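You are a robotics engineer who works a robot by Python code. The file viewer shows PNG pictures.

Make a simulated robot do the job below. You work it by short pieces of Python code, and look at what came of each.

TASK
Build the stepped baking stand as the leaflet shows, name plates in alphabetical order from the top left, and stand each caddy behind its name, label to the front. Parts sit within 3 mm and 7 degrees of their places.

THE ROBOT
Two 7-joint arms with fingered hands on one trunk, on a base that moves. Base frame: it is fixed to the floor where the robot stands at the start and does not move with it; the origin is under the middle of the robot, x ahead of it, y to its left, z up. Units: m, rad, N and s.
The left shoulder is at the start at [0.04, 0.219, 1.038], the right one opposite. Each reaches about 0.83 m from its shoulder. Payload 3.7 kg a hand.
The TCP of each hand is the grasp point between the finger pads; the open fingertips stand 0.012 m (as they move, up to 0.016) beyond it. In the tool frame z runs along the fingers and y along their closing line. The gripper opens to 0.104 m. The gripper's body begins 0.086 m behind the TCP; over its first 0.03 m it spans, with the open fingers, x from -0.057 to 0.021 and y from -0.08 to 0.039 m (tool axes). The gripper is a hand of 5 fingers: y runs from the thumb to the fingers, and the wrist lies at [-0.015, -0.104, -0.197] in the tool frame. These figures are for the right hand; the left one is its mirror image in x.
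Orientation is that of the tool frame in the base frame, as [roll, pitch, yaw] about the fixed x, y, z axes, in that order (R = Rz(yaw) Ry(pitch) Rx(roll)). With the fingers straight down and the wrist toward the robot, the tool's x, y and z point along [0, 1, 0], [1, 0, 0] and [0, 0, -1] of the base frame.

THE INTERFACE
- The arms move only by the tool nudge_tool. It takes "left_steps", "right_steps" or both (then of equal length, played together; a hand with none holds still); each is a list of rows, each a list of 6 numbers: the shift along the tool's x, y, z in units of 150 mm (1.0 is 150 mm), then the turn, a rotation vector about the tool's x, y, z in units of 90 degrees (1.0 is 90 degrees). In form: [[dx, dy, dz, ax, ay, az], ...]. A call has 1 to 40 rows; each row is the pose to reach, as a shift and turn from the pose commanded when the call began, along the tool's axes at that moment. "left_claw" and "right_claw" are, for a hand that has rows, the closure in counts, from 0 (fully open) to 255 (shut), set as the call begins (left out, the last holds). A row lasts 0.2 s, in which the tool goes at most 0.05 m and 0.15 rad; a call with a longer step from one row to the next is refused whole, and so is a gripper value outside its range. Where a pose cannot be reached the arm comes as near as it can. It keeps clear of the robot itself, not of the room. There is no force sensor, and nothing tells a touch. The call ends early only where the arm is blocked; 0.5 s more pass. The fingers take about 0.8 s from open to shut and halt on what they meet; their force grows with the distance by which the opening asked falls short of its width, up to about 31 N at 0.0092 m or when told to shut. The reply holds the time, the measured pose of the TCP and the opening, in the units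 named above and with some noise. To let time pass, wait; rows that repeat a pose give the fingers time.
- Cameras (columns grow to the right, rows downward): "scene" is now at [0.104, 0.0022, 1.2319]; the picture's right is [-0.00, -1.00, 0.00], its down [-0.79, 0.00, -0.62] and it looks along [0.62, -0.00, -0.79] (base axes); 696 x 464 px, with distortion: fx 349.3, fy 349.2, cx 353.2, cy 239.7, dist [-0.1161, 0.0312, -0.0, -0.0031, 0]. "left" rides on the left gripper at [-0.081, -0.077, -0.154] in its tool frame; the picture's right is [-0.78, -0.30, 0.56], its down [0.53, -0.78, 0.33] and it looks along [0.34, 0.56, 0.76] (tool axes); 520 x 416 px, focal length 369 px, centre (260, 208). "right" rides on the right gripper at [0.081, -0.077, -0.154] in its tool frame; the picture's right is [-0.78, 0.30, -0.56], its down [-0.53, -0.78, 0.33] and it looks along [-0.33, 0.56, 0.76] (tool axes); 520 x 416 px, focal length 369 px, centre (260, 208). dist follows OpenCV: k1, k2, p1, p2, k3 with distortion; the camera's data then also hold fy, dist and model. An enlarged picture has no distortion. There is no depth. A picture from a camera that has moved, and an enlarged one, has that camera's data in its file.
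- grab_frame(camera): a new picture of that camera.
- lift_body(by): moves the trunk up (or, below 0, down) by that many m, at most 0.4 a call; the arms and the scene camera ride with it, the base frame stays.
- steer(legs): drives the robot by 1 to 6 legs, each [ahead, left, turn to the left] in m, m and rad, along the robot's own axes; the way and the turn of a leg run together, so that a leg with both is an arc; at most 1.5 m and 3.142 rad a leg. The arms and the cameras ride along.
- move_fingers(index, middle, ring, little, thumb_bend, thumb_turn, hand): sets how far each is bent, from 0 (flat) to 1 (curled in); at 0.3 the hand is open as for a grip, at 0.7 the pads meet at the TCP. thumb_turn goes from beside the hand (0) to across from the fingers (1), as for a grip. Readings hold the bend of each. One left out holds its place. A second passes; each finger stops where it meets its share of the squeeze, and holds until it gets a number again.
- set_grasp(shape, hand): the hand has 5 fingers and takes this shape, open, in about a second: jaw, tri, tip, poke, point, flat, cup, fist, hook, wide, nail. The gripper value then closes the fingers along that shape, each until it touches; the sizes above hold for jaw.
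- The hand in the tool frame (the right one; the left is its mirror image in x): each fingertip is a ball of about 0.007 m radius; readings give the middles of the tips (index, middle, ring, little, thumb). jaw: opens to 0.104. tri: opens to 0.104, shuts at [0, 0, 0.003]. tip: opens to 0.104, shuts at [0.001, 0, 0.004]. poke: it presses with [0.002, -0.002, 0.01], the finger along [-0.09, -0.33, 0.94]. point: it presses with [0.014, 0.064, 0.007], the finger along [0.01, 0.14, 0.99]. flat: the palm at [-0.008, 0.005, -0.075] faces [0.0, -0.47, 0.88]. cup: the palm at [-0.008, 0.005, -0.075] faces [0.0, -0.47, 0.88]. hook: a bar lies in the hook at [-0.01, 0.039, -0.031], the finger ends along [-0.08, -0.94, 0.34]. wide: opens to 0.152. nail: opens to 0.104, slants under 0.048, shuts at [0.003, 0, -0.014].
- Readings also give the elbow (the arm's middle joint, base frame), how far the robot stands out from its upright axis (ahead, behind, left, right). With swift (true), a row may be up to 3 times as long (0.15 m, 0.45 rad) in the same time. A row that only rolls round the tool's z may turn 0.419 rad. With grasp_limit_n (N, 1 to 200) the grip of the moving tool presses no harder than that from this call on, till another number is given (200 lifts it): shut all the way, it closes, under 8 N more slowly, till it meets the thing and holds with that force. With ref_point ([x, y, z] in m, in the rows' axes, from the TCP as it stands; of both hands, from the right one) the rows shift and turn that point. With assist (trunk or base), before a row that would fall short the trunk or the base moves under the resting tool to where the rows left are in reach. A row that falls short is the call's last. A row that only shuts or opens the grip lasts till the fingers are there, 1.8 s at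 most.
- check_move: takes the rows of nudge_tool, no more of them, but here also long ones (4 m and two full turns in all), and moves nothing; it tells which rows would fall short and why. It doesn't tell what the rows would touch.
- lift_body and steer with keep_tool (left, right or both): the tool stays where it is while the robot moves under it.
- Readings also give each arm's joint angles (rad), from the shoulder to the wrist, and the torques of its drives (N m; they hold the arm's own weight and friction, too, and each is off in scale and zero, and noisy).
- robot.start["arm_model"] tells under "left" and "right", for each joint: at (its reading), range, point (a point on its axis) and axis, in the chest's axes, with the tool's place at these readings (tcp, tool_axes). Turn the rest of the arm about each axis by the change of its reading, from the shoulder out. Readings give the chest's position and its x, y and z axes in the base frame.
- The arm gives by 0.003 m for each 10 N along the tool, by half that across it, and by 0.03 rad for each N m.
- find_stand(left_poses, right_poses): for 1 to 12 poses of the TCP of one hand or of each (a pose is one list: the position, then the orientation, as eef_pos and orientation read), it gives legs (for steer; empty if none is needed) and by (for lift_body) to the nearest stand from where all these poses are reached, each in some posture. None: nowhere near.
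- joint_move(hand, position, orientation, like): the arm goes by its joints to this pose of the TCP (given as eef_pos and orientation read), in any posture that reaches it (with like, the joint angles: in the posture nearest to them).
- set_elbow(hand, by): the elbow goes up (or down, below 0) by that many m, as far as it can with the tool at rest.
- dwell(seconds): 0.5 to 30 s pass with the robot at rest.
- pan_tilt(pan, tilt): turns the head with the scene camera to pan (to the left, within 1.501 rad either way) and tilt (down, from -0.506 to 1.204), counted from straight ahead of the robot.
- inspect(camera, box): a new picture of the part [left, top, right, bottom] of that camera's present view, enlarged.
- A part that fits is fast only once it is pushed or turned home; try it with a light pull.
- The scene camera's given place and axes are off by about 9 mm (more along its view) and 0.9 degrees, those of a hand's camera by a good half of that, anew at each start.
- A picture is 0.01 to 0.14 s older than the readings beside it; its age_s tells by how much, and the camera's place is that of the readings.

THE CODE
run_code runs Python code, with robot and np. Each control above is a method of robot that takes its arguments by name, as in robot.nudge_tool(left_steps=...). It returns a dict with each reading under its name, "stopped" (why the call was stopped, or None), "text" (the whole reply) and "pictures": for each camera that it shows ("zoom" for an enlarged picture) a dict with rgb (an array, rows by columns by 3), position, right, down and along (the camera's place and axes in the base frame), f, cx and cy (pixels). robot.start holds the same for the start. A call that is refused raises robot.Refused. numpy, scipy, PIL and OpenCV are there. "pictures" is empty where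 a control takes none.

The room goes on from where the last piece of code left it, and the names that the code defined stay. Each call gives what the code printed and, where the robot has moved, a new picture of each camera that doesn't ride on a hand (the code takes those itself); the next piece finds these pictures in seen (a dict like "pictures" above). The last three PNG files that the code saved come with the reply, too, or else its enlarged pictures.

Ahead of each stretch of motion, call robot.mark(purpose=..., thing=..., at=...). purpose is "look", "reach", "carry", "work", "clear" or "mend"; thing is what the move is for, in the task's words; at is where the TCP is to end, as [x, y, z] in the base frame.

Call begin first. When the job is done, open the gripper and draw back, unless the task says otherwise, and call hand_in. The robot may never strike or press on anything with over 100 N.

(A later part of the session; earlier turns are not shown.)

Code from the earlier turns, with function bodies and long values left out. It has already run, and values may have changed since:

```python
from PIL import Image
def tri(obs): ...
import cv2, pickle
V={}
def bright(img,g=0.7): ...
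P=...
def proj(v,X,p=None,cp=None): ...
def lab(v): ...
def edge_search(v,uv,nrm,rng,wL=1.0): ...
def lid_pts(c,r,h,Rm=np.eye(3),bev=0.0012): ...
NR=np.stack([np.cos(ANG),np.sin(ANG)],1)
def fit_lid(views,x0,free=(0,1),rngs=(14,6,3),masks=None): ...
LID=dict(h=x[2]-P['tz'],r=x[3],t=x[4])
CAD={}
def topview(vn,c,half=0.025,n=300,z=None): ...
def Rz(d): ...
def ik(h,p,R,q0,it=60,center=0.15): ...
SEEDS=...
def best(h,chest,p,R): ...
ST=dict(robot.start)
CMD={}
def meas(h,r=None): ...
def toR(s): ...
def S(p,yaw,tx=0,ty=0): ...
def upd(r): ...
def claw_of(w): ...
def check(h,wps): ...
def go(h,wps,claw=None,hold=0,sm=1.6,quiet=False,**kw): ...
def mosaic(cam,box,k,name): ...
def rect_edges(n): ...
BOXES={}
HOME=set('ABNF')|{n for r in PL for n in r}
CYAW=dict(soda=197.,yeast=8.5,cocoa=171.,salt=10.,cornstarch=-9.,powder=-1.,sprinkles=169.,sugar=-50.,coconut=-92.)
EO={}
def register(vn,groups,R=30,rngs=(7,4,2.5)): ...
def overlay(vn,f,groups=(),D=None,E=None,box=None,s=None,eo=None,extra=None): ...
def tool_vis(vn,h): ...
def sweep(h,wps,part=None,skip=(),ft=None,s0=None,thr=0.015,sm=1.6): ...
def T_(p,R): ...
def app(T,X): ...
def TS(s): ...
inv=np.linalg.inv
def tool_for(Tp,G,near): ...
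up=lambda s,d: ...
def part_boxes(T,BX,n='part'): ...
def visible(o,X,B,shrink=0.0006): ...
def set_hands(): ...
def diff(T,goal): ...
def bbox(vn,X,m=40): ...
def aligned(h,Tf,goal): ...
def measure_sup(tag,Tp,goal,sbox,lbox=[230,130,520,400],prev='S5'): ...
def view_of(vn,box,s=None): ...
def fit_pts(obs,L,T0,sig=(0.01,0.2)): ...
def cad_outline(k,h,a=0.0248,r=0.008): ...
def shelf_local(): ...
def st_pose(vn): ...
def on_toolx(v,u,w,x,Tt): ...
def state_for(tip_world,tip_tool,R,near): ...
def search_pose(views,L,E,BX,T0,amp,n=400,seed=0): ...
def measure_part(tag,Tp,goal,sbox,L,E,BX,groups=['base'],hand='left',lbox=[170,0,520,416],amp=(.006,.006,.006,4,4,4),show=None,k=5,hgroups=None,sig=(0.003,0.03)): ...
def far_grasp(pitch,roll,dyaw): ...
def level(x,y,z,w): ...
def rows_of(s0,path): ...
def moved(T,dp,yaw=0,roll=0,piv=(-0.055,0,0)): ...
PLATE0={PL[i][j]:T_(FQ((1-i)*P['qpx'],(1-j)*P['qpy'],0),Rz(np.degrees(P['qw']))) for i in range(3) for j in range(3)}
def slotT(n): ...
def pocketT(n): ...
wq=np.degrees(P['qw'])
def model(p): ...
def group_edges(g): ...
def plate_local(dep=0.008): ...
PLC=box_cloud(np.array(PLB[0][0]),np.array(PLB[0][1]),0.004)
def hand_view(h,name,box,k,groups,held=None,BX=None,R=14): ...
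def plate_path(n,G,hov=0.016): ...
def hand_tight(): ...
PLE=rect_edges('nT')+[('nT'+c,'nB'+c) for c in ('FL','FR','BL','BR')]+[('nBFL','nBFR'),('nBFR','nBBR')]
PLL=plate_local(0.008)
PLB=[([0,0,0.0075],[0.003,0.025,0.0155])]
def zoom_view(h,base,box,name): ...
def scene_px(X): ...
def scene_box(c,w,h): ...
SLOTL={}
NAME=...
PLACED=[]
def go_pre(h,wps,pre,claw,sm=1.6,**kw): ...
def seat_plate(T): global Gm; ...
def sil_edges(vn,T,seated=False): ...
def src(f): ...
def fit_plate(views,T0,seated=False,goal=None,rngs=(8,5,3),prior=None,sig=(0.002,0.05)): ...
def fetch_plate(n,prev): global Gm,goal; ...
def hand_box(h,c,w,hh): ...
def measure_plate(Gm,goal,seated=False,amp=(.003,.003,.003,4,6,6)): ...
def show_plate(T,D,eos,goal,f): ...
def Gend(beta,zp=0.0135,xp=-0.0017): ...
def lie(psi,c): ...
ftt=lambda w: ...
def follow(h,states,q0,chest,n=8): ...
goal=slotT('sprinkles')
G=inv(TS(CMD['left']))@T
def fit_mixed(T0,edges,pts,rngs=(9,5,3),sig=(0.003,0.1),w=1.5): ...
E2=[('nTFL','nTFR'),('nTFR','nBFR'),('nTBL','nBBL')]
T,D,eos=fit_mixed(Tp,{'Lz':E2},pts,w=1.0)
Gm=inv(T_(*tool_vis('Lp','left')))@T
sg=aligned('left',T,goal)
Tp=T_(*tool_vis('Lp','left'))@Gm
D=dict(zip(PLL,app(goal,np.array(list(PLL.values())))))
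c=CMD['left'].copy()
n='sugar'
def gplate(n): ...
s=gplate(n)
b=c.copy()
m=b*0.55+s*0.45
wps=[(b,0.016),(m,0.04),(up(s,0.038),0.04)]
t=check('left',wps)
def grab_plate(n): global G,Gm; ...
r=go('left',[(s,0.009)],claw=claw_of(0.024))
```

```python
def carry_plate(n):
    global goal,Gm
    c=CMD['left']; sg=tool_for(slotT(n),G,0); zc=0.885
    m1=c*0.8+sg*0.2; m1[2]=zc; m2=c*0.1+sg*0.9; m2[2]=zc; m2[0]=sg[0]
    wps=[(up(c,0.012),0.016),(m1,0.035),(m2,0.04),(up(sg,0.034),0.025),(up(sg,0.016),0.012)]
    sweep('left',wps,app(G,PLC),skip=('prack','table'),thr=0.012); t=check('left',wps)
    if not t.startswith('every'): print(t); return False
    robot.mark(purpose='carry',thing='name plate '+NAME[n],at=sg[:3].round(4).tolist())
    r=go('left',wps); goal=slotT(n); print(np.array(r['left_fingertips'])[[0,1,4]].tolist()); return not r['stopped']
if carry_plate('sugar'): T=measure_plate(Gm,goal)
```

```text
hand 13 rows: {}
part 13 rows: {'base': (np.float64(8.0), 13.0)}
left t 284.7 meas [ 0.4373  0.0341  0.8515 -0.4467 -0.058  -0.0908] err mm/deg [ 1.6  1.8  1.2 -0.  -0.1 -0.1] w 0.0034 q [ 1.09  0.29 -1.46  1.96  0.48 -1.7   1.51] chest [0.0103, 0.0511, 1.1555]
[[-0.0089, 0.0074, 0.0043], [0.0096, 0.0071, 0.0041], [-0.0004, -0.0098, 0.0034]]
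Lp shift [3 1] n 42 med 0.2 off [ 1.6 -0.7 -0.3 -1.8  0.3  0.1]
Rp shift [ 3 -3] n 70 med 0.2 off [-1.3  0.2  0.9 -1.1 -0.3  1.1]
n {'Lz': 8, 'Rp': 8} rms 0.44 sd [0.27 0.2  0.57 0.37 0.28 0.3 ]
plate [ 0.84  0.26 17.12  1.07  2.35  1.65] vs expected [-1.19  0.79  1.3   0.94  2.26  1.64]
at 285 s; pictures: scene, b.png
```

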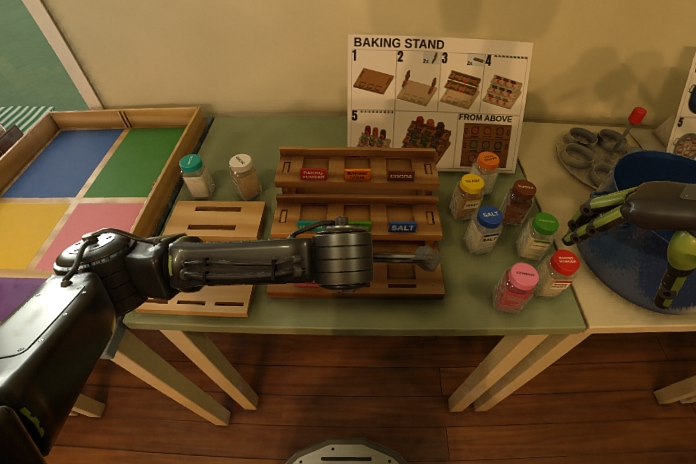

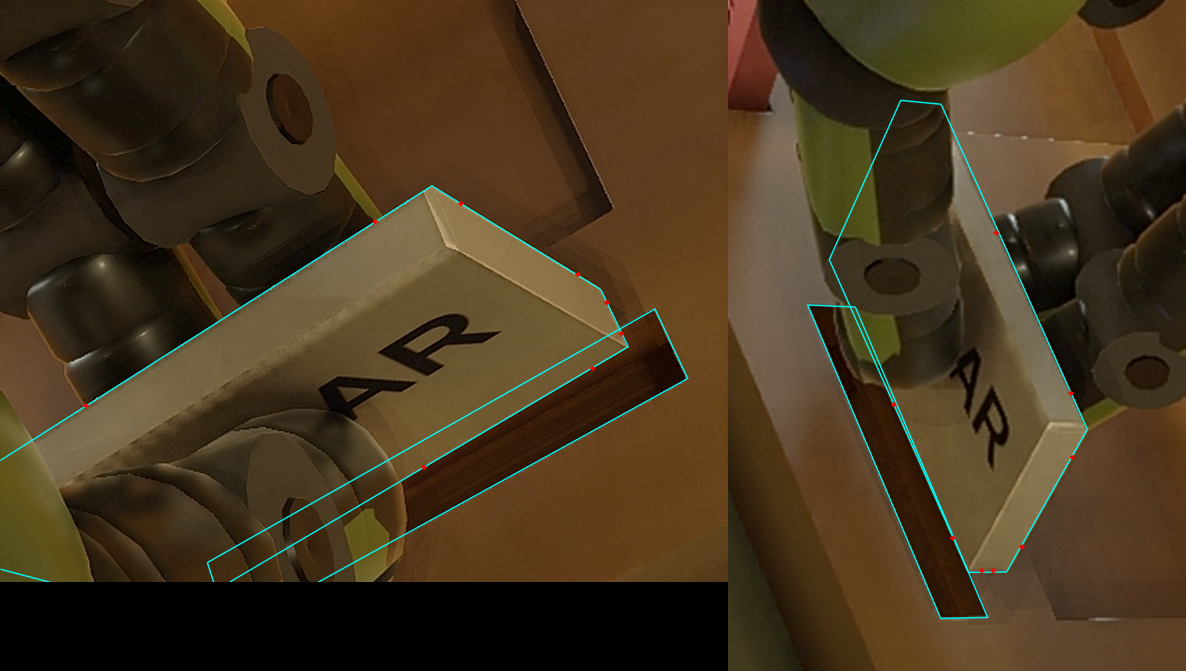

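```python
T=seat_plate(T)
```

```text
left t 286.4 meas [ 0.4339  0.0336  0.8323 -1.8089 -0.7554 -2.131 ] err mm/deg [-0.3  1.3  1.1  0.3  0.3  0.2] w 0.0033 q [ 1.06  0.3  -1.5   1.96  0.4  -1.65  1.52] chest [0.0099, 0.0513, 1.1555]
Lp shift [7 6] n 42 med 0.19 off [ 0.1 -1.  -0.9  2.7 -1.6 -3. ]
Rp shift [ 3 -3] n 60 med 0.21 off [-1.   0.2  1.2 -0.8 -0.8  0.9]
n {'Lz': 4, 'Rp': 4} rms 0.38 sd [0.5  0.38 0.98 1.   1.42 0.65]
plate [-0.43  0.21 -0.62  0.09 -0.04  0.1 ] vs expected [ 0.37  0.04 -0.24 -0.21 -0.03 -0.23]
at 286 s; pictures: scene, c.png
```

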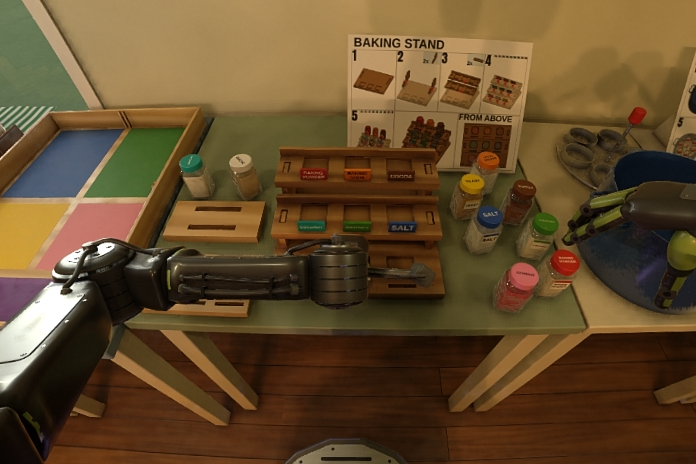

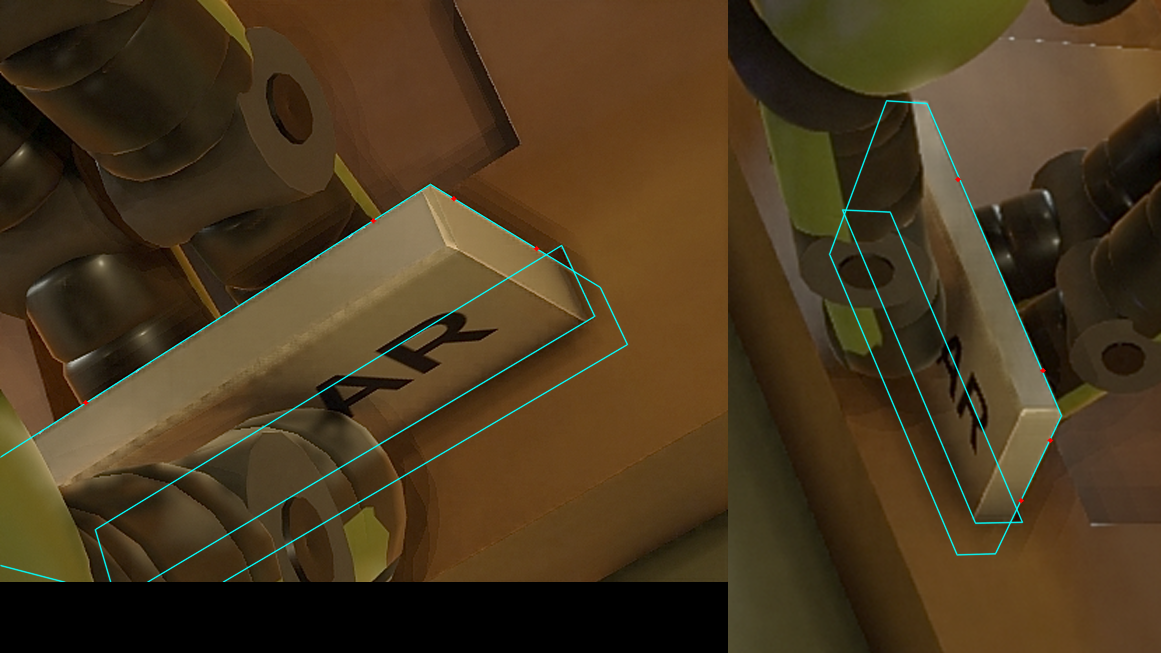

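```python
PLACED.append('sugar'); BOXES.update(part_boxes(slotT('sugar'),PLB,'setsugar'))
n='yeast'; c=CMD['left'].copy(); s=gplate(n)
m1=c*0.88+s*0.12; m1[2]=0.885; m2=c*0.12+s*0.88; m2[2]=0.885
wps=[(up(c,0.032),0.016),(m1,0.04),(m2,0.048),(up(s,0.032),0.03),(s,0.012)]
sweep('left',wps,thr=0.010,skip=('plyeast','setsugar0','prack','table')); t=check('left',wps); print(t[:60])
if t.startswith('every'):
    robot.mark(purpose='clear',thing='name plate SUGAR',at=up(c,0.035)[:3].round(4).tolist())
    go_pre('left',[(up(c,0.002),0.006)],1,claw_of(0.024),sm=0.3)
    robot.mark(purpose='reach',thing='name plate YEAST',at=s[:3].round(4).tolist())
    r=go('left',wps)
    if not r['stopped'] and np.abs(meas('left')[0]-s[:3]).max()<0.003: grab_plate('yeast')
```

```text
hand 15 rows: {'base': (np.float64(0.9), 0.0)}
every row is in reach
left fingertips at the last pose, as n
left t 288.1 meas [ 0.4341  0.0338  0.8322 -1.6946 -0.7494 -2.0752] err mm/deg [-0.1  1.5 -1.   0.4  0.4  0.3] w 0.0242 q [ 1.06  0.3  -1.5   1.96  0.4  -1.65  1.52] chest [0.0102, 0.0512, 1.1555]
left t 291.6 meas [ 0.4439  0.3963  0.8313 -0.3324  0.1127 -0.3211] err mm/deg [-0.6  0.7  1.1  0.1  0.1 -0.3] w 0.0242 q [ 0.93  1.39 -1.32  2.07  0.73 -0.85  0.98] chest [0.0086, 0.0534, 1.1557]
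[[-0.0098, 0.0077, 0.0038], [0.0078, 0.0069, 0.0043], [0.0001, -0.0076, 0.0041]] 0.0001
grip [-0.0002 -0.0008  0.0171]
left t 295.0 meas [ 0.4442  0.3948  0.8495 -0.3324  0.1127 -0.3211] err mm/deg [-0.3 -0.8 -0.7  0.1  0.1 -0.3] w 0.0001 q [ 0.96  1.4  -1.29  2.1   0.78 -0.89  0.95] chest [0.0086, 0.0534, 1.1557]
[[-0.0098, 0.0077, 0.0038], [0.0078, 0.0069, 0.0043], [0.0001, -0.0076, 0.0041]] 0.0001
at 295 s; pictures: scene, a.png
```

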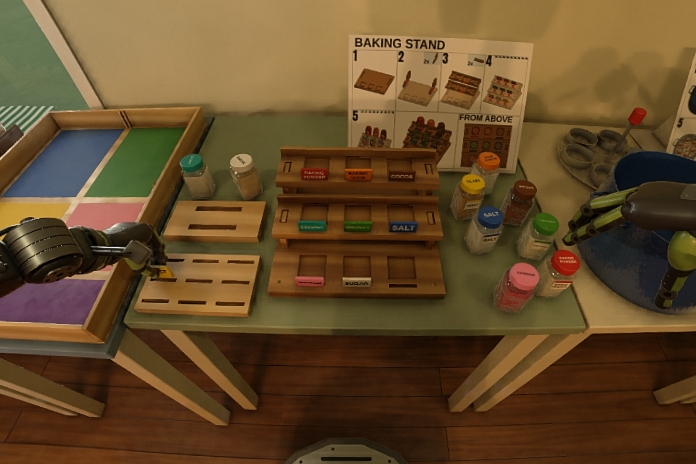

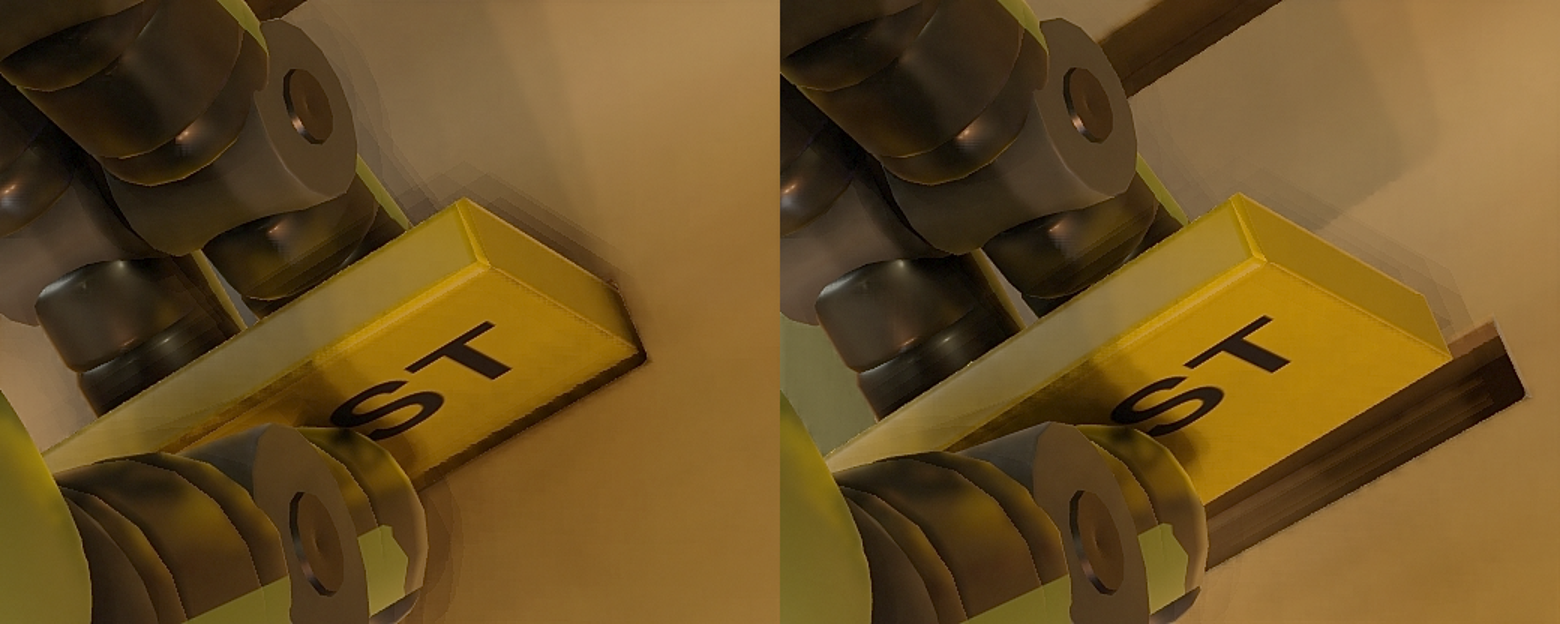

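```python
def carry_plate(n,**kw):
    global goal,Gm
    c=CMD['left']; sg=tool_for(slotT(n),G,0); zc=0.885
    m1=c*0.85+sg*0.15; m1[2]=zc; m2=c*0.07+sg*0.93; m2[2]=zc; m2[0]=sg[0]
    wps=[(up(c,0.012),0.010),(m1,0.03),(m2,0.036),(up(sg,0.034),0.022),(up(sg,0.016),0.012)]
    sweep('left',wps,app(G,PLC),skip=('prack','table'),thr=0.012); t=check('left',wps)
    if not t.startswith('every'): print(t); return False
    robot.mark(purpose='carry',thing='name plate '+NAME[n],at=sg[:3].round(4).tolist())
    r=go('left',wps,**kw); goal=slotT(n); print(np.array(r['left_fingertips'])[[0,1,4]].tolist()); return not r['stopped']
if carry_plate('yeast',grasp_limit_n=5): T=measure_plate(Gm,goal)
```

```text
hand 18 rows: {}
part 18 rows: {'base': (np.float64(8.0), 18.0)}
left t 299.6 meas [ 0.437  -0.0521  0.8504 -0.3325  0.228  -0.2072] err mm/deg [ 1.9 -0.4  0.1  0.1  0.2 -0.2] w 0.0001 q [ 1.12  0.02 -1.49  1.72  0.48 -1.72  1.55] chest [0.0094, 0.0505, 1.1555]
[[-0.0098, 0.0077, 0.0038], [0.0088, 0.0083, 0.0053], [0.0006, -0.0084, 0.0042]]
Lp shift [ 0 -7] n 30 med 0.31 off [-0.3  0.3 -0.2 -0.   0.5  0.3]
Rp shift [2 2] n 46 med 0.36 off [ 2.8 -1.4  1.8 -0.6 -7.9 -0.6]
n {'Lz': 8, 'Rp': 6} rms 0.49 sd [0.38 0.27 0.81 0.41 0.3  0.34]
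plate [ 2.48  0.05 15.63 -1.    1.39  2.  ] vs expected [ 0.19  0.31  0.67 -0.99  1.26  2.06]
at 300 s; pictures: scene, b.png
```

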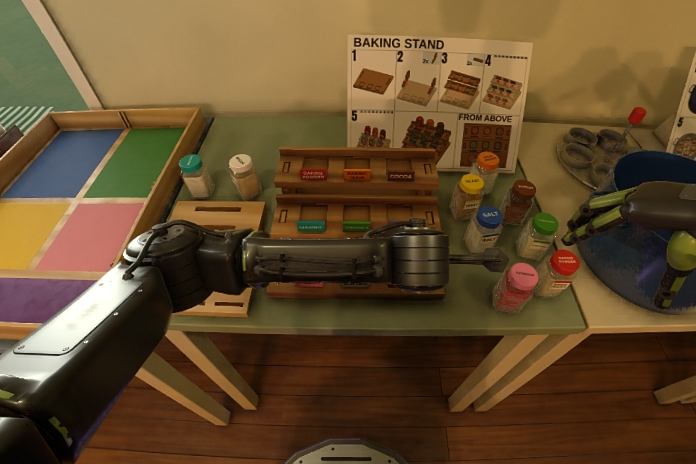

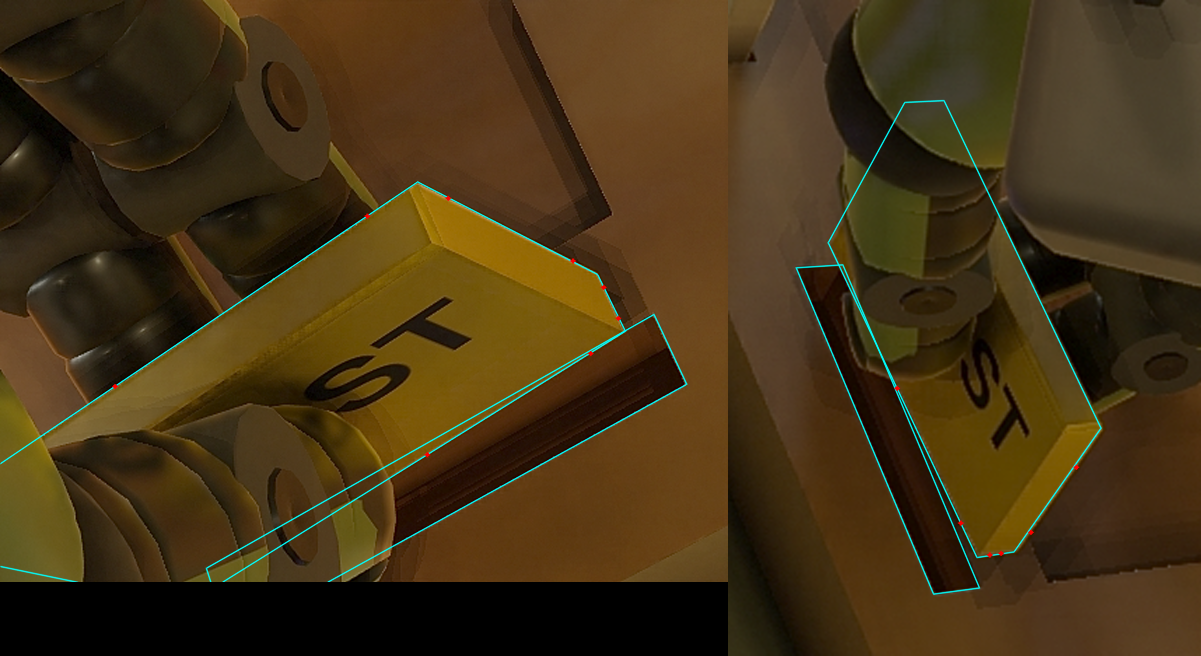

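```python
Gm=inv(T_(*tool_vis('Lp','left')))@T; sg=aligned('left',T,goal); sg[0]+=0.001
r=go('left',[(up(sg,0.013),0.003),(up(sg,-0.0015),0.005)],sm=1.0)
T=measure_plate(Gm,goal,seated=True)
```

```text
left t 301.2 meas [ 0.4336 -0.0532  0.8341 -2.2962  1.1414 -1.5704] err mm/deg [ 0.4 -1.2  0.9  0.1  0.2 -0.2] w 0.0001 q [ 1.1   0.02 -1.53  1.71  0.43 -1.68  1.54] chest [0.009, 0.0506, 1.1555]
Lp shift [5 1] n 26 med 0.24 off [-1.3  0.1 -0.2 -0.  -1.4  0.3]
Rp shift [3 2] n 36 med 0.29 off [  3.9  -1.6   1.1  -1.3 -10.   -0.3]
n {'Lz': 4, 'Rp': 0} rms 0.17 sd [0.82 0.64 1.27 1.12 1.6  0.73]
plate [ 0.05  0.12 -0.01  0.1   0.29  0.02] vs expected [-0.05 -0.03 -0.16  0.07  0.3  -0.06]
at 301 s; pictures: scene, c.png
```

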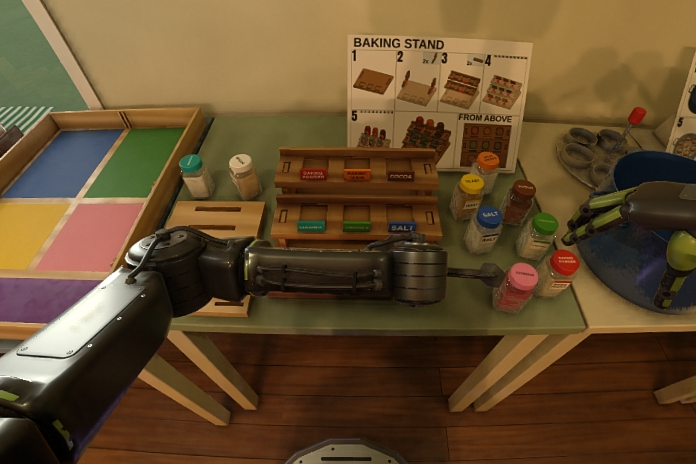

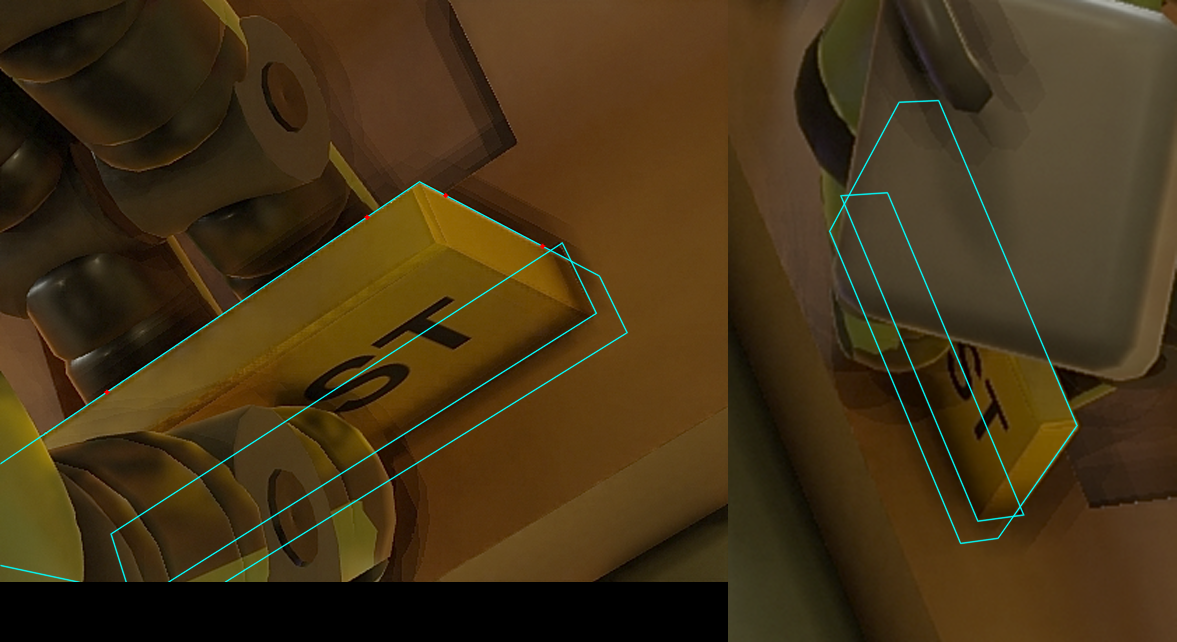

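```python
import time
print({n:pocketT(n)[:3,3].round(4).tolist() for n in CAD}); print(SEEDS); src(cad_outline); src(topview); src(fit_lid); print(LID)
ZG=0.0932-0.0055   # TCP above the caddy's bottom
def cad_states(n,th):
    a=S(np.r_[CAD[n][:2],P['tz']+ZG],th+((CYAW[n]+180)%360-180 if not isinstance(CYAW[n],str) else 0)); b=S(pocketT(n)[:3,3]+[0,0,ZG-0.0055],th); return a,b
t0=time.time(); print(best('right',np.array([0.15,0,1.16]),[0.6,-0.2,0.9],toR(S([0,0,0],0))), time.time()-t0)
print(ST['right_joint angles'], robot.start['arm_model']['right']['range'])
print({k:v for k,v in ST.items() if k not in ('pictures','text','arm_model')})
```

```text
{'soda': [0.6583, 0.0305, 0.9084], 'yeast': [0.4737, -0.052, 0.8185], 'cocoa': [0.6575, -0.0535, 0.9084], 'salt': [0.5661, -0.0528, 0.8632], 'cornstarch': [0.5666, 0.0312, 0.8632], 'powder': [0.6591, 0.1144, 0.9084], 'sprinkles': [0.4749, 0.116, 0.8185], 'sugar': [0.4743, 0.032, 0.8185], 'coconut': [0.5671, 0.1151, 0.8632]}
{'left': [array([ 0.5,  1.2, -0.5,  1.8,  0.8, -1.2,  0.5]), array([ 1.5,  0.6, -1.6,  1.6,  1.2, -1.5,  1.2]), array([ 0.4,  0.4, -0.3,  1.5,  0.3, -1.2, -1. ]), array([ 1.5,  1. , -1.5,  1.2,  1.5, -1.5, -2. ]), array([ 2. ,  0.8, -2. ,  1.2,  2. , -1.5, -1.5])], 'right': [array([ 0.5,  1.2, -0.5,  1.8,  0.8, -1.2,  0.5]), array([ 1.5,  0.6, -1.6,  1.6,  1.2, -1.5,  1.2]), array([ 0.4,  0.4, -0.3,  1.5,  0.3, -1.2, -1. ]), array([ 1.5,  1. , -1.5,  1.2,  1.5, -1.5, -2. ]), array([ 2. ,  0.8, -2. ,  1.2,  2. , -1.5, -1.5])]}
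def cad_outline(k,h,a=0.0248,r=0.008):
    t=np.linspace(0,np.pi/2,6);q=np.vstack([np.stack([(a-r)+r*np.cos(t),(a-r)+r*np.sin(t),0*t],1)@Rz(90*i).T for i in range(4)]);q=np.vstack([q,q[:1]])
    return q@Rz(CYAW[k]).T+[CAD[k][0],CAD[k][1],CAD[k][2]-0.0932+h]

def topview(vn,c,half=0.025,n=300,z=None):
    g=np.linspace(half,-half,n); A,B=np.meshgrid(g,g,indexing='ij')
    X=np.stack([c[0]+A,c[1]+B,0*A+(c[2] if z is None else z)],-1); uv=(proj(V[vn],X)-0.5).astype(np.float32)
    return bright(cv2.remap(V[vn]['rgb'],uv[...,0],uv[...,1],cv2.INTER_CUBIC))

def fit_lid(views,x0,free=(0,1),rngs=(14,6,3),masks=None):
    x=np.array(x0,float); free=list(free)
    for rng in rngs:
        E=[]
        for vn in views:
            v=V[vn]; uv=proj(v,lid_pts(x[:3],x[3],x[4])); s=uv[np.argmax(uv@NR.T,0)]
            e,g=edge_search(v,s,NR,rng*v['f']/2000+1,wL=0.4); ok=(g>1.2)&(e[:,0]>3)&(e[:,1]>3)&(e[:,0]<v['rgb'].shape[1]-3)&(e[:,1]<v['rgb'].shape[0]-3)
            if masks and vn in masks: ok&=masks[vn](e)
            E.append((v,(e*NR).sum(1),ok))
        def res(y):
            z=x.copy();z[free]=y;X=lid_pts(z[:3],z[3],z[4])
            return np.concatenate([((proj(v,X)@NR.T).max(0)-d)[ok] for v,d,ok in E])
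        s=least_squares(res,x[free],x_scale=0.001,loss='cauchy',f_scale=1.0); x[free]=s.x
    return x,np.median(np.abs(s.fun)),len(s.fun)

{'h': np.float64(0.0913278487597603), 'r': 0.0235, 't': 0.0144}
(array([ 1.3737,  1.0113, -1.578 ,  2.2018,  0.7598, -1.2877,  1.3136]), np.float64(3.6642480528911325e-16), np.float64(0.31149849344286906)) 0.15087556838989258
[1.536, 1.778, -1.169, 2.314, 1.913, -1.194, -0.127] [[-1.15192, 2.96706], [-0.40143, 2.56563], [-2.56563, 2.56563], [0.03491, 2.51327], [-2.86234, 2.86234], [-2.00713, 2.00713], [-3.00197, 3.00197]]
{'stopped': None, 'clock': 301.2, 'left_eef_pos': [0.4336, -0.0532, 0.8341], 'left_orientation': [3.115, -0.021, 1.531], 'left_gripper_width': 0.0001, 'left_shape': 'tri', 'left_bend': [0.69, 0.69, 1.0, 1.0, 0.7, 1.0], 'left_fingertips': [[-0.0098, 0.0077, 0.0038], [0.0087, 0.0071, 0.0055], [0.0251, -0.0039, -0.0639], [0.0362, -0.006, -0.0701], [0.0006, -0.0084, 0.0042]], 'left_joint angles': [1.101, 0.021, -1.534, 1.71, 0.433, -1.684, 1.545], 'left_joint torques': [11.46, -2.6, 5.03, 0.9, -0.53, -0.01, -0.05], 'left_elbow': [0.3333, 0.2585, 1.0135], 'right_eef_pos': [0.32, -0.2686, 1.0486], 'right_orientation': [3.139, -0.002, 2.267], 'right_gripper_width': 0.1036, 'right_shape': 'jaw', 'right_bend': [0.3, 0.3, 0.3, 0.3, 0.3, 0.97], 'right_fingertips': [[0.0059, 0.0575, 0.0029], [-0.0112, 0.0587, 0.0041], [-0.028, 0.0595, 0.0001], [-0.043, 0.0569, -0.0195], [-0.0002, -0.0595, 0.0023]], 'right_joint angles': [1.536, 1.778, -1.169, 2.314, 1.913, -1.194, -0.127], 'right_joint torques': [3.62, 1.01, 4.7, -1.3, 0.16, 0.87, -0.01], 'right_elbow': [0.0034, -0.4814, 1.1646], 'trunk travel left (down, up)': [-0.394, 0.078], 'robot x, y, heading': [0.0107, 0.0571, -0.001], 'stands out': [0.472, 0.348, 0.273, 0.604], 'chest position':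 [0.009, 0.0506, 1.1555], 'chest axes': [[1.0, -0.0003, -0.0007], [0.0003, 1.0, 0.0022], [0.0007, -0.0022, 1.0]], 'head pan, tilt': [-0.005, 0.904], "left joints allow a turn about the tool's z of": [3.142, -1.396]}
at 301 s; pictures: none, as the robot has not moved
```

```python
def yaw_range(h,chest,p,mgmin=0.12):
    sgn=1 if h=='right' else -1
    q0,e,mg=ik(h,np.array(p)-chest,toR(S(p,30*sgn)),SEEDS[h][1],it=40,center=0.25); out={30:(mg if e<1e-3 else -1,q0)}
    for d in (1,-1):
        q=q0
        for y in (range(45,226,15) if d==1 else range(15,-106,-15)):
            q,e,mg=ik(h,np.array(p)-chest,toR(S(p,y*sgn)),q,it=16,center=0.25); out[y]=(mg if e<1.5e-3 else -1,q)
            if e>0.02: break
    ok=[y for y in sorted(out) if out[y][0]>mgmin]
    return (ok[0]*sgn,ok[-1]*sgn,len(ok)*15-15==ok[-1]-ok[0]) if ok else None
RC=['sprinkles','yeast','cornstarch','salt','powder','soda','cocoa']
t0=time.time()
for ch in [(0.12,0.05,1.16),(0.20,0.05,1.16),(0.20,0.05,1.22),(0.20,0.13,1.2),(0.26,0.05,1.22)]:
    ch=np.array(ch); print('chest',ch)
    for n in RC:
        a,b=cad_states(n,0); print('  ',n,CYAW[n],'pick',yaw_range('right',ch,a[:3]),'place',yaw_range('right',ch,b[:3]+[0,0,0.0]),'hi',yaw_range('right',ch,b[:3]+[0,0,0.05]))
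    for n in ('sugar','coconut'):
        a,b=cad_states(n,0); print('  L',n,CYAW[n],'pick',yaw_range('left',ch,a[:3]),'place',yaw_range('left',ch,b[:3]))
print(time.time()-t0)
```

```text
chest [0.12 0.05 1.16]
   sprinkles 169.0 pick (60, 225, True) place (-45, 210, True) hi (-45, 195, True)
   yeast 8.5 pick (-105, 135, True) place (-45, 225, False) hi (-60, 225, False)
   cornstarch -9.0 pick (-60, 135, True) place (-90, 165, True) hi (-90, 165, True)
   salt 10.0 pick (-45, 180, True) place (-90, 165, True) hi (-90, 150, True)
   powder -1.0 pick (15, 150, True) place (-45, 120, True) hi (-45, 120, True)
   soda 197.0 pick (-105, 90, True) place (-75, 135, True) hi (-75, 120, True)
   cocoa 171.0 pick (-75, 120, True) place (-90, 135, True) hi (-75, 120, True)
  L sugar -50.0 pick (90, -105, True) place (45, -225, True)
  L coconut -92.0 pick (105, -90, True) place (90, -165, True)
chest [0.2  0.05 1.16]
   sprinkles 169.0 pick None place (-15, 225, True) hi (-15, 225, True)
   yeast 8.5 pick (-45, 165, True) place None hi None
   cornstarch -9.0 pick (0, 150, True) place (-60, 210, True) hi (-75, 180, True)
   salt 10.0 pick (45, 225, True) place (-60, 225, False) hi (-60, 180, False)
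   powder -1.0 pick (30, 165, True) place (-60, 150, True) hi (-60, 150, True)
   soda 197.0 pick (-75, 135, True) place (-90, 150, True) hi (-90, 150, True)
   cocoa 171.0 pick (-60, 150, True) place (-90, 150, True) hi (-105, 150, True)
  L sugar -50.0 pick (105, -150, True) place (30, -225, False)
  L coconut -92.0 pick (75, -120, True) place (60, -210, False)
chest [0.2  0.05 1.22]
   sprinkles 169.0 pick (75, 165, True) place (15, 225, True) hi (-15, 225, True)
   yeast 8.5 pick (-45, 210, True) place None hi None
   cornstarch -9.0 pick (-75, 195, True) place (-45, 225, True) hi (-60, 210, True)
   salt 10.0 pick (15, 225, True) place (-60, 225, False) hi (-60, 225, False)
   powder -1.0 pick (15, 225, True) place (-60, 165, True) hi (-60, 150, True)
   soda 197.0 pick (-75, 135, True) place (-90, 165, True) hi (-90, 150, True)
   cocoa 171.0 pick (-75, 180, True) place (-90, 165, True) hi (-90, 150, True)
  L sugar -50.0 pick (60, -165, True) place (-15, -225, False)
  L coconut -92.0 pick (75, -135, True) place (45, -225, True)
chest [0.2  0.13 1.2 ]
   sprinkles 169.0 pick (30, 225, True) place (75, 225, True) hi (90, 225, True)
   yeast 8.5 pick (-60, 195, True) place None hi None
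   cornstarch -9.0 pick (-90, 165, True) place (-60, 225, False) hi (-60, 210, False)
   salt 10.0 pick (-60, 210, False) place (-60, 225, False) hi (-60, 195, False)
   powder -1.0 pick (-105, 180, False) place (-90, 165, True) hi (-90, 150, True)
   soda 197.0 pick (-90, 120, True) place (-90, 165, True) hi (-90, 150, True)
   cocoa 171.0 pick (-90, 135, True) place (-90, 150, True) hi (-105, 135, True)
  L sugar -50.0 pick (45, -165, True) place (0, -210, True)
  L coconut -92.0 pick (60, -150, True) place (45, -210, True)
chest [0.26 0.05 1.22]
   sprinkles 169.0 pick None place (30, 225, True) hi (15, 225, False)
   yeast 8.5 pick (-45, 225, True) place None hi None
   cornstarch -9.0 pick (15, 210, True) place (-30, 225, False) hi (-30, 225, False)
   salt 10.0 pick (45, 225, True) place (75, 225, True) hi None
   powder -1.0 pick (30, 210, True) place (-60, 180, True) hi (-60, 180, True)
   soda 197.0 pick (-60, 195, True) place (-60, 195, True) hi (-75, 180, True)
   cocoa 171.0 pick (-60, 195, True) place (-60, 195, True) hi (-75, 180, True)
  L sugar -50.0 pick (45, -210, True) place (-90, -225, True)
  L coconut -92.0 pick (75, -180, True) place (-75, -225, True)
30.992504596710205
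at 301 s; pictures: none, as the robot has not moved
```

```python
hand_view('right','Rc',[150,170,330,370],6,[],R=0)
for i in range(6): P[f'Rc_{i}']=0.
mosaic('scene',[440,140,600,325],6,'Sc')
for i in range(6): P[f'Sc_{i}']=0.
def draw_cad(vn,f,ks,s=1.0,box=None,g=0.7):
    im=bright(V[vn]['rgb'],g).copy(); im=cv2.resize(im,None,fx=s,fy=s,interpolation=cv2.INTER_CUBIC)
    for k in ks:
        for h in (0,0.066):
            uv=proj(V[vn],cad_outline(k,h))*s; cv2.polylines(im,[np.round(uv*8).astype(np.int32)],False,(0,255,255),1,cv2.LINE_AA,3)
    Image.fromarray(im).save(f)
draw_cad('Rc','a.png',['sprinkles','salt']); draw_cad('Sc','b.png',['sprinkles','salt','yeast'])
Image.fromarray(bright(V['Rc']['rgb'],0.7)).save('c.png')
```

```text
no registration ValueError('operands could not be broadcast together with sh
at 301 s; pictures: a.png, b.png, c.png
```

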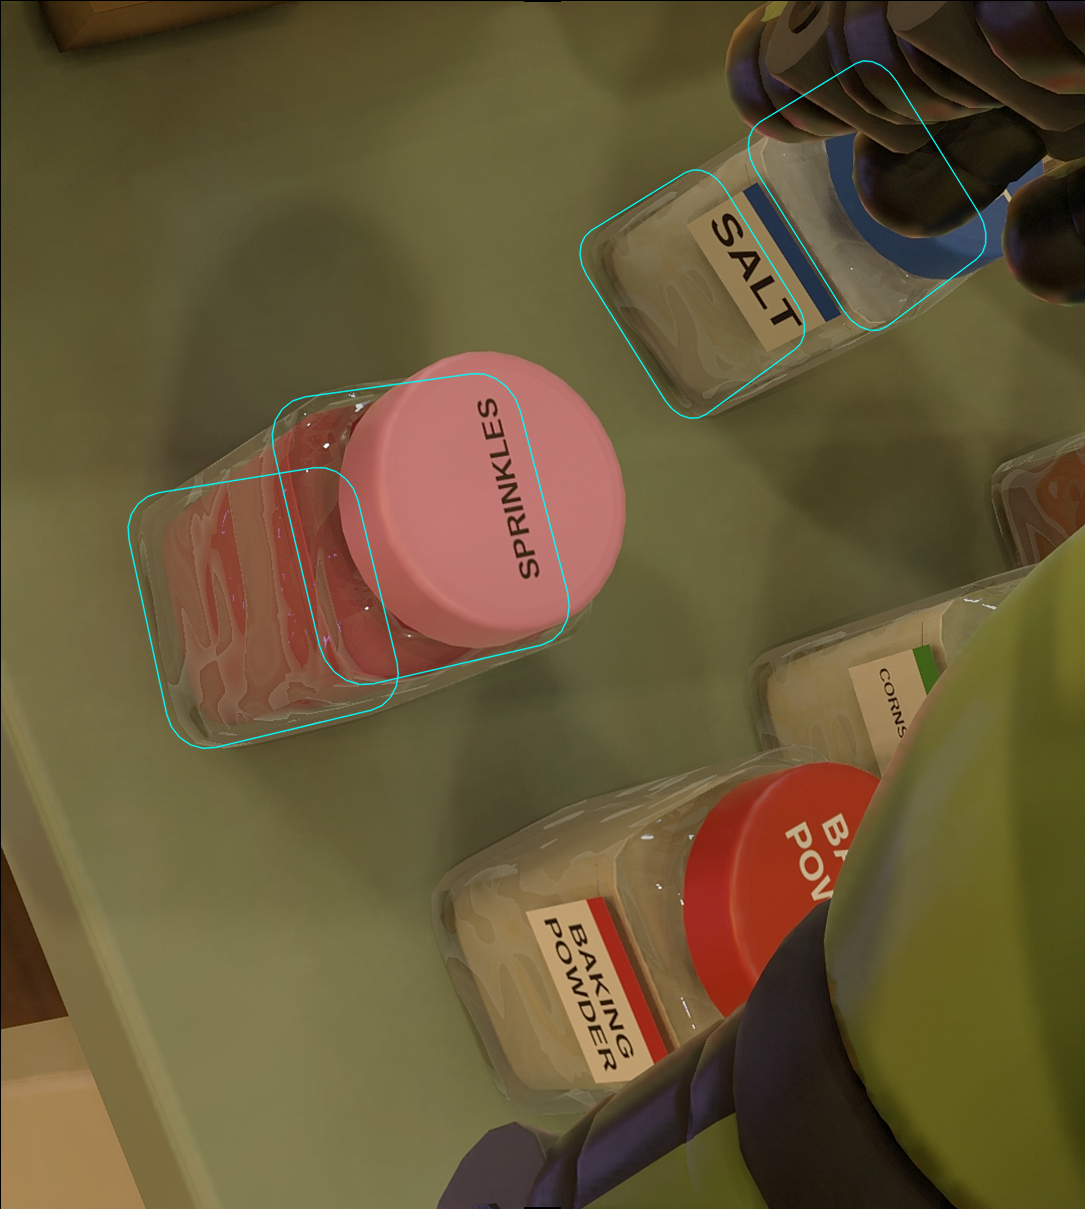

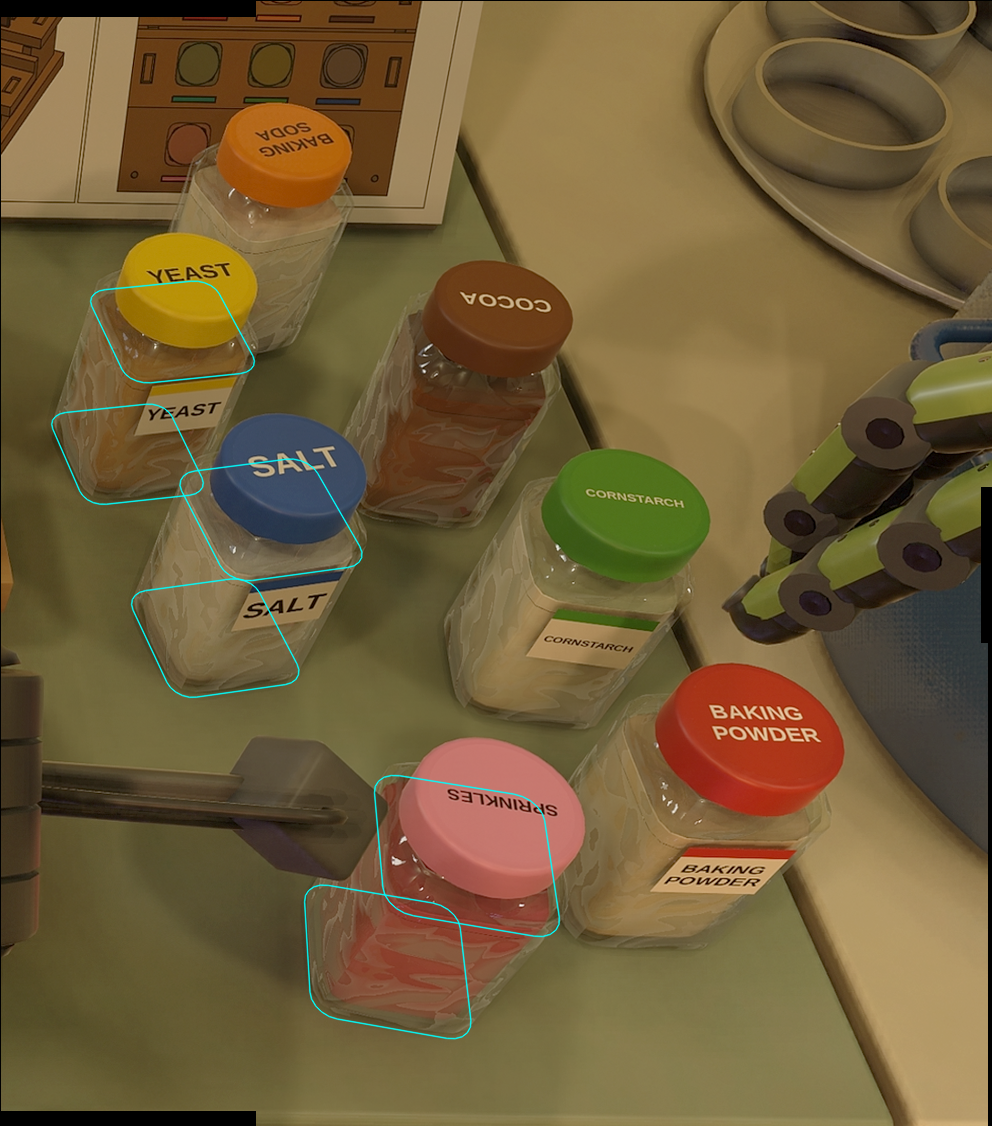

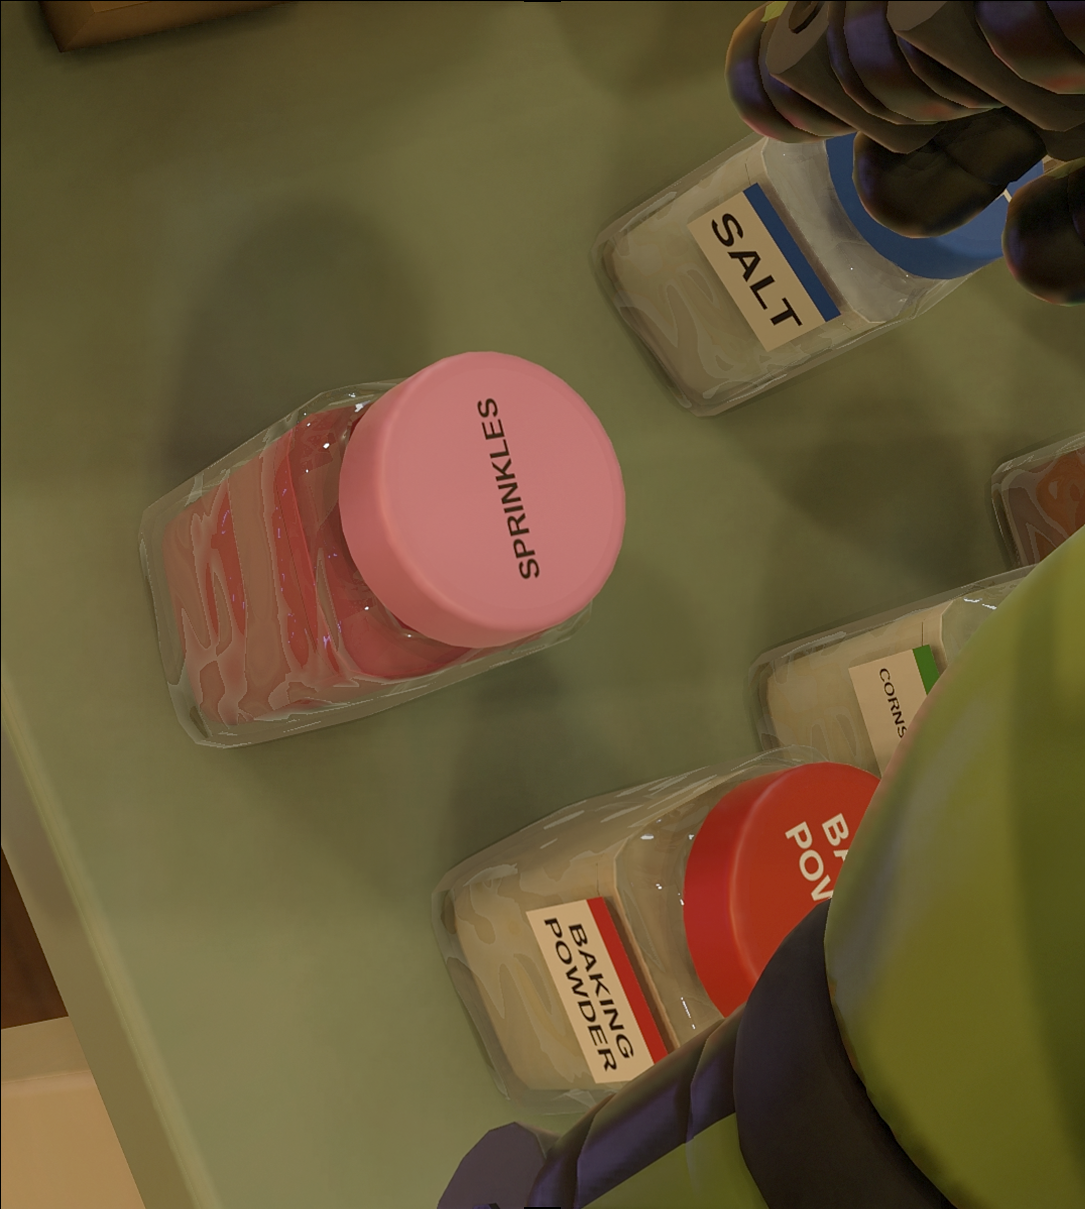

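```python
obs={'salt':dict(TL=((757,184),(248,582)),TR=((841,314),(344,569)),BL=((687,223),(231,630)),BR=((767,351),(322,617))),'powder':dict(TL=((603,897),(680,847)),BL=((527,911),(651,891)),BR=((597,1082),(764,895)))}
for n,o in obs.items():
    x,md,k=fit_lid(['Rc','Sc'],[*CAD[n],0.0235,0.0144],free=(0,1,2)) if n=='powder' else (np.array(CAD[n]),0,0)
    Tc=T_(np.array(CAD[n])-[0,0,0.0932],Rz(CYAW[n])); print(n,CAD[n],x)
    for k,(a,b) in o.items():
        X,e=tri([(V['Rc'],*a),(V['Sc'],*b)]); print('  ',k,(app(inv(Tc),X)*1000).round(1),e)
print(fit_lid(['Rc','Sc'],[*CAD['sprinkles'],0.0235,0.0144],free=(0,1,2,3,4)),CAD['sprinkles'])
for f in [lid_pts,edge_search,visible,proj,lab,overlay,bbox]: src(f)
print(NR.shape)
```

```text
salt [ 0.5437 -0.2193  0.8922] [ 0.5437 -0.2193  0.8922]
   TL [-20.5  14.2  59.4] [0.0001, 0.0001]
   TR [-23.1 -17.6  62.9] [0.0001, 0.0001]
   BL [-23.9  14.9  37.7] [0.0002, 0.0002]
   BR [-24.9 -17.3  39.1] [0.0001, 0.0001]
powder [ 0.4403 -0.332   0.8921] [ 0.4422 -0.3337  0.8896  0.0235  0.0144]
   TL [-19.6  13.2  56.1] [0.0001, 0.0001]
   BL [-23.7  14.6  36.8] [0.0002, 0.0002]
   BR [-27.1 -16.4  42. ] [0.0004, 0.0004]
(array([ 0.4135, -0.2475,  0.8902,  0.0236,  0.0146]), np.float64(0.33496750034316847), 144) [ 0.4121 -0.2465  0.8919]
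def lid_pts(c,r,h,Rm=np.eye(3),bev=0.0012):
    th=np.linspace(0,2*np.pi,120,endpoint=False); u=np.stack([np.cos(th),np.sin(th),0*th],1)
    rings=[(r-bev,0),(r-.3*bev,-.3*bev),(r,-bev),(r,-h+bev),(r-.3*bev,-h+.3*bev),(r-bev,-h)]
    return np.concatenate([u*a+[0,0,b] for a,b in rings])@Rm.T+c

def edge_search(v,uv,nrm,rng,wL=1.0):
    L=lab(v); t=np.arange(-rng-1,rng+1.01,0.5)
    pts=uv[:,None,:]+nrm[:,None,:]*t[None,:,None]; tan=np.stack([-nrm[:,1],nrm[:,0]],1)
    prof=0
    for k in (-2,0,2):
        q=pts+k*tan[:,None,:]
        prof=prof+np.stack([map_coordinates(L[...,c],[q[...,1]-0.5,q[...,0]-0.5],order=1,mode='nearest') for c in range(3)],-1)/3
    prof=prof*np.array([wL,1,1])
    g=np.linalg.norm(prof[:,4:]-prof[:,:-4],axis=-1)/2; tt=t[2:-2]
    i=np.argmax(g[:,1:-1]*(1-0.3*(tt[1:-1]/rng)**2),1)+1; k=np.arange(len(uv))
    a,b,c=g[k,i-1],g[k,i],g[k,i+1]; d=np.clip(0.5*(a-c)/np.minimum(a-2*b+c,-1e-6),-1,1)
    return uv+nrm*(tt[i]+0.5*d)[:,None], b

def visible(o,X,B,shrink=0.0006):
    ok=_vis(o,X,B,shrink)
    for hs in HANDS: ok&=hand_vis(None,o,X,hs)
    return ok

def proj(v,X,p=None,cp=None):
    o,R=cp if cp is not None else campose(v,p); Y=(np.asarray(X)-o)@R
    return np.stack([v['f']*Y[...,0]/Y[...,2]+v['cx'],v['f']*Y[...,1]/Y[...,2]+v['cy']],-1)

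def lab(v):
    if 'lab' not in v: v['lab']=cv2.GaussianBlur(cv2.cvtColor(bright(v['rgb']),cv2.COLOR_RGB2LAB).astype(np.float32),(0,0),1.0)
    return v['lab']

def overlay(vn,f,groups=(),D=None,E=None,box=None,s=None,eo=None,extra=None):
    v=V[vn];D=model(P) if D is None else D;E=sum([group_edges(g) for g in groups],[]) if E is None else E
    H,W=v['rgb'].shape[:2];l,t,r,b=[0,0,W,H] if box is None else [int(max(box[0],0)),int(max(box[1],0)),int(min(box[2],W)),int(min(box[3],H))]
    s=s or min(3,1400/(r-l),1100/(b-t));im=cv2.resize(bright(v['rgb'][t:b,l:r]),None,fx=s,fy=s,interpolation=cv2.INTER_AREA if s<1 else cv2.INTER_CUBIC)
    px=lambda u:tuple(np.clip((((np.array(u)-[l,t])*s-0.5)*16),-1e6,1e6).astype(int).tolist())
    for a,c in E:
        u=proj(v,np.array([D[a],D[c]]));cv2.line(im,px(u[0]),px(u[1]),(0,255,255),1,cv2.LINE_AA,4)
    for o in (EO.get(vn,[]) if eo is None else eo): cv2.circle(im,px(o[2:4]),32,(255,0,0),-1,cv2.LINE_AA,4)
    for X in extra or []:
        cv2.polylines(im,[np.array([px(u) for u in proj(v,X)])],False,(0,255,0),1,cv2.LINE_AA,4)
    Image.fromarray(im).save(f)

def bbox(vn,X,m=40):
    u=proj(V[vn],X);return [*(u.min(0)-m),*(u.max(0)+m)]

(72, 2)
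at 301 s; pictures: none, as the robot has not moved
```

```python
PLACED.append('yeast'); BOXES.update(part_boxes(slotT('yeast'),PLB,'setyeast'))
c=CMD['left'].copy(); s=S([0.37,0.30,1.0],-80); m=c*0.75+s*0.25; m[2]=0.915
wps=[(up(c,0.034),0.016),(m,0.04),(s,0.048)]
sweep('left',wps,thr=0.012,ft=np.array(ST['left_fingertips'])*[1,3,1]); t=check('left',wps); print(t[:60])
print(follow('left',[c]+[w[0] for w in wps],np.array(ST['left_joint angles']),np.array(ST['chest position'])))
if t.startswith('every'):
    robot.mark(purpose='clear',thing='name plate YEAST',at=s[:3].round(4).tolist())
    go_pre('left',[(up(c,0.002),0.006)],1,claw_of(0.03),sm=0.3)
    r=go('left',wps)
    mosaic('scene',[255,135,455,310],6,'Sa')
    for i in range(6): P[f'Sa_{i}']=0.
    set_hands(); register('Sa',['base','M','U'],R=12); EO.pop('Sa')
    D={};E=[]
    for n in NAME:
        D.update({n+k:app(slotT(n),v) for k,v in PLL.items()}); E+=[(n+a,n+b) for a,b in PLE[:4]]
    overlay('Sa','a.png',D=D,E=E,eo=[],s=1.15)
```

```text
hand 14 rows: {'setyeast0': (np.float64(10.7), 0.0), 'base': (np.float64(2.3), 0.0)}
every row is in reach
left fingertips at the last pose, as n
[(np.float64(0.0), np.float64(0.33), [1.31, 0.03, -1.63, 1.75, 0.64, -1.65, 1.67]), (np.float64(0.0), np.float64(0.39), [1.48, 0.42, -1.64, 2.13, 0.79, -1.4, 1.4]), (np.float64(0.0), np.float64(0.22), [1.48, 1.37, -1.33, 2.06, 2.06, -1.22, -0.75])]
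left t 302.8 meas [ 0.4353 -0.0504  0.8354 -2.2977  1.2558 -1.575 ] err mm/deg [ 2.1  1.6  0.2  0.1  0.3 -0.2] w 0.0303 q [ 1.1   0.02 -1.53  1.71  0.44 -1.68  1.54] chest [0.0093, 0.0505, 1.1555]
left t 306.8 meas [  0.3708   0.3012   1.0009 -79.8586  -0.1563   0.0302] err mm/deg [ 0.8  1.2  0.9  0.1 -0.2  0. ] w 0.03 q [ 1.24  1.35 -1.06  2.06  2.01 -1.27 -0.71] chest [0.0084, 0.0529, 1.156]
Sa shift [0 0] n 136 med 0.35 off [ 0.7 -2.1  0.3 -2.9 -1.1  0.3]
at 307 s; pictures: scene, a.png
```

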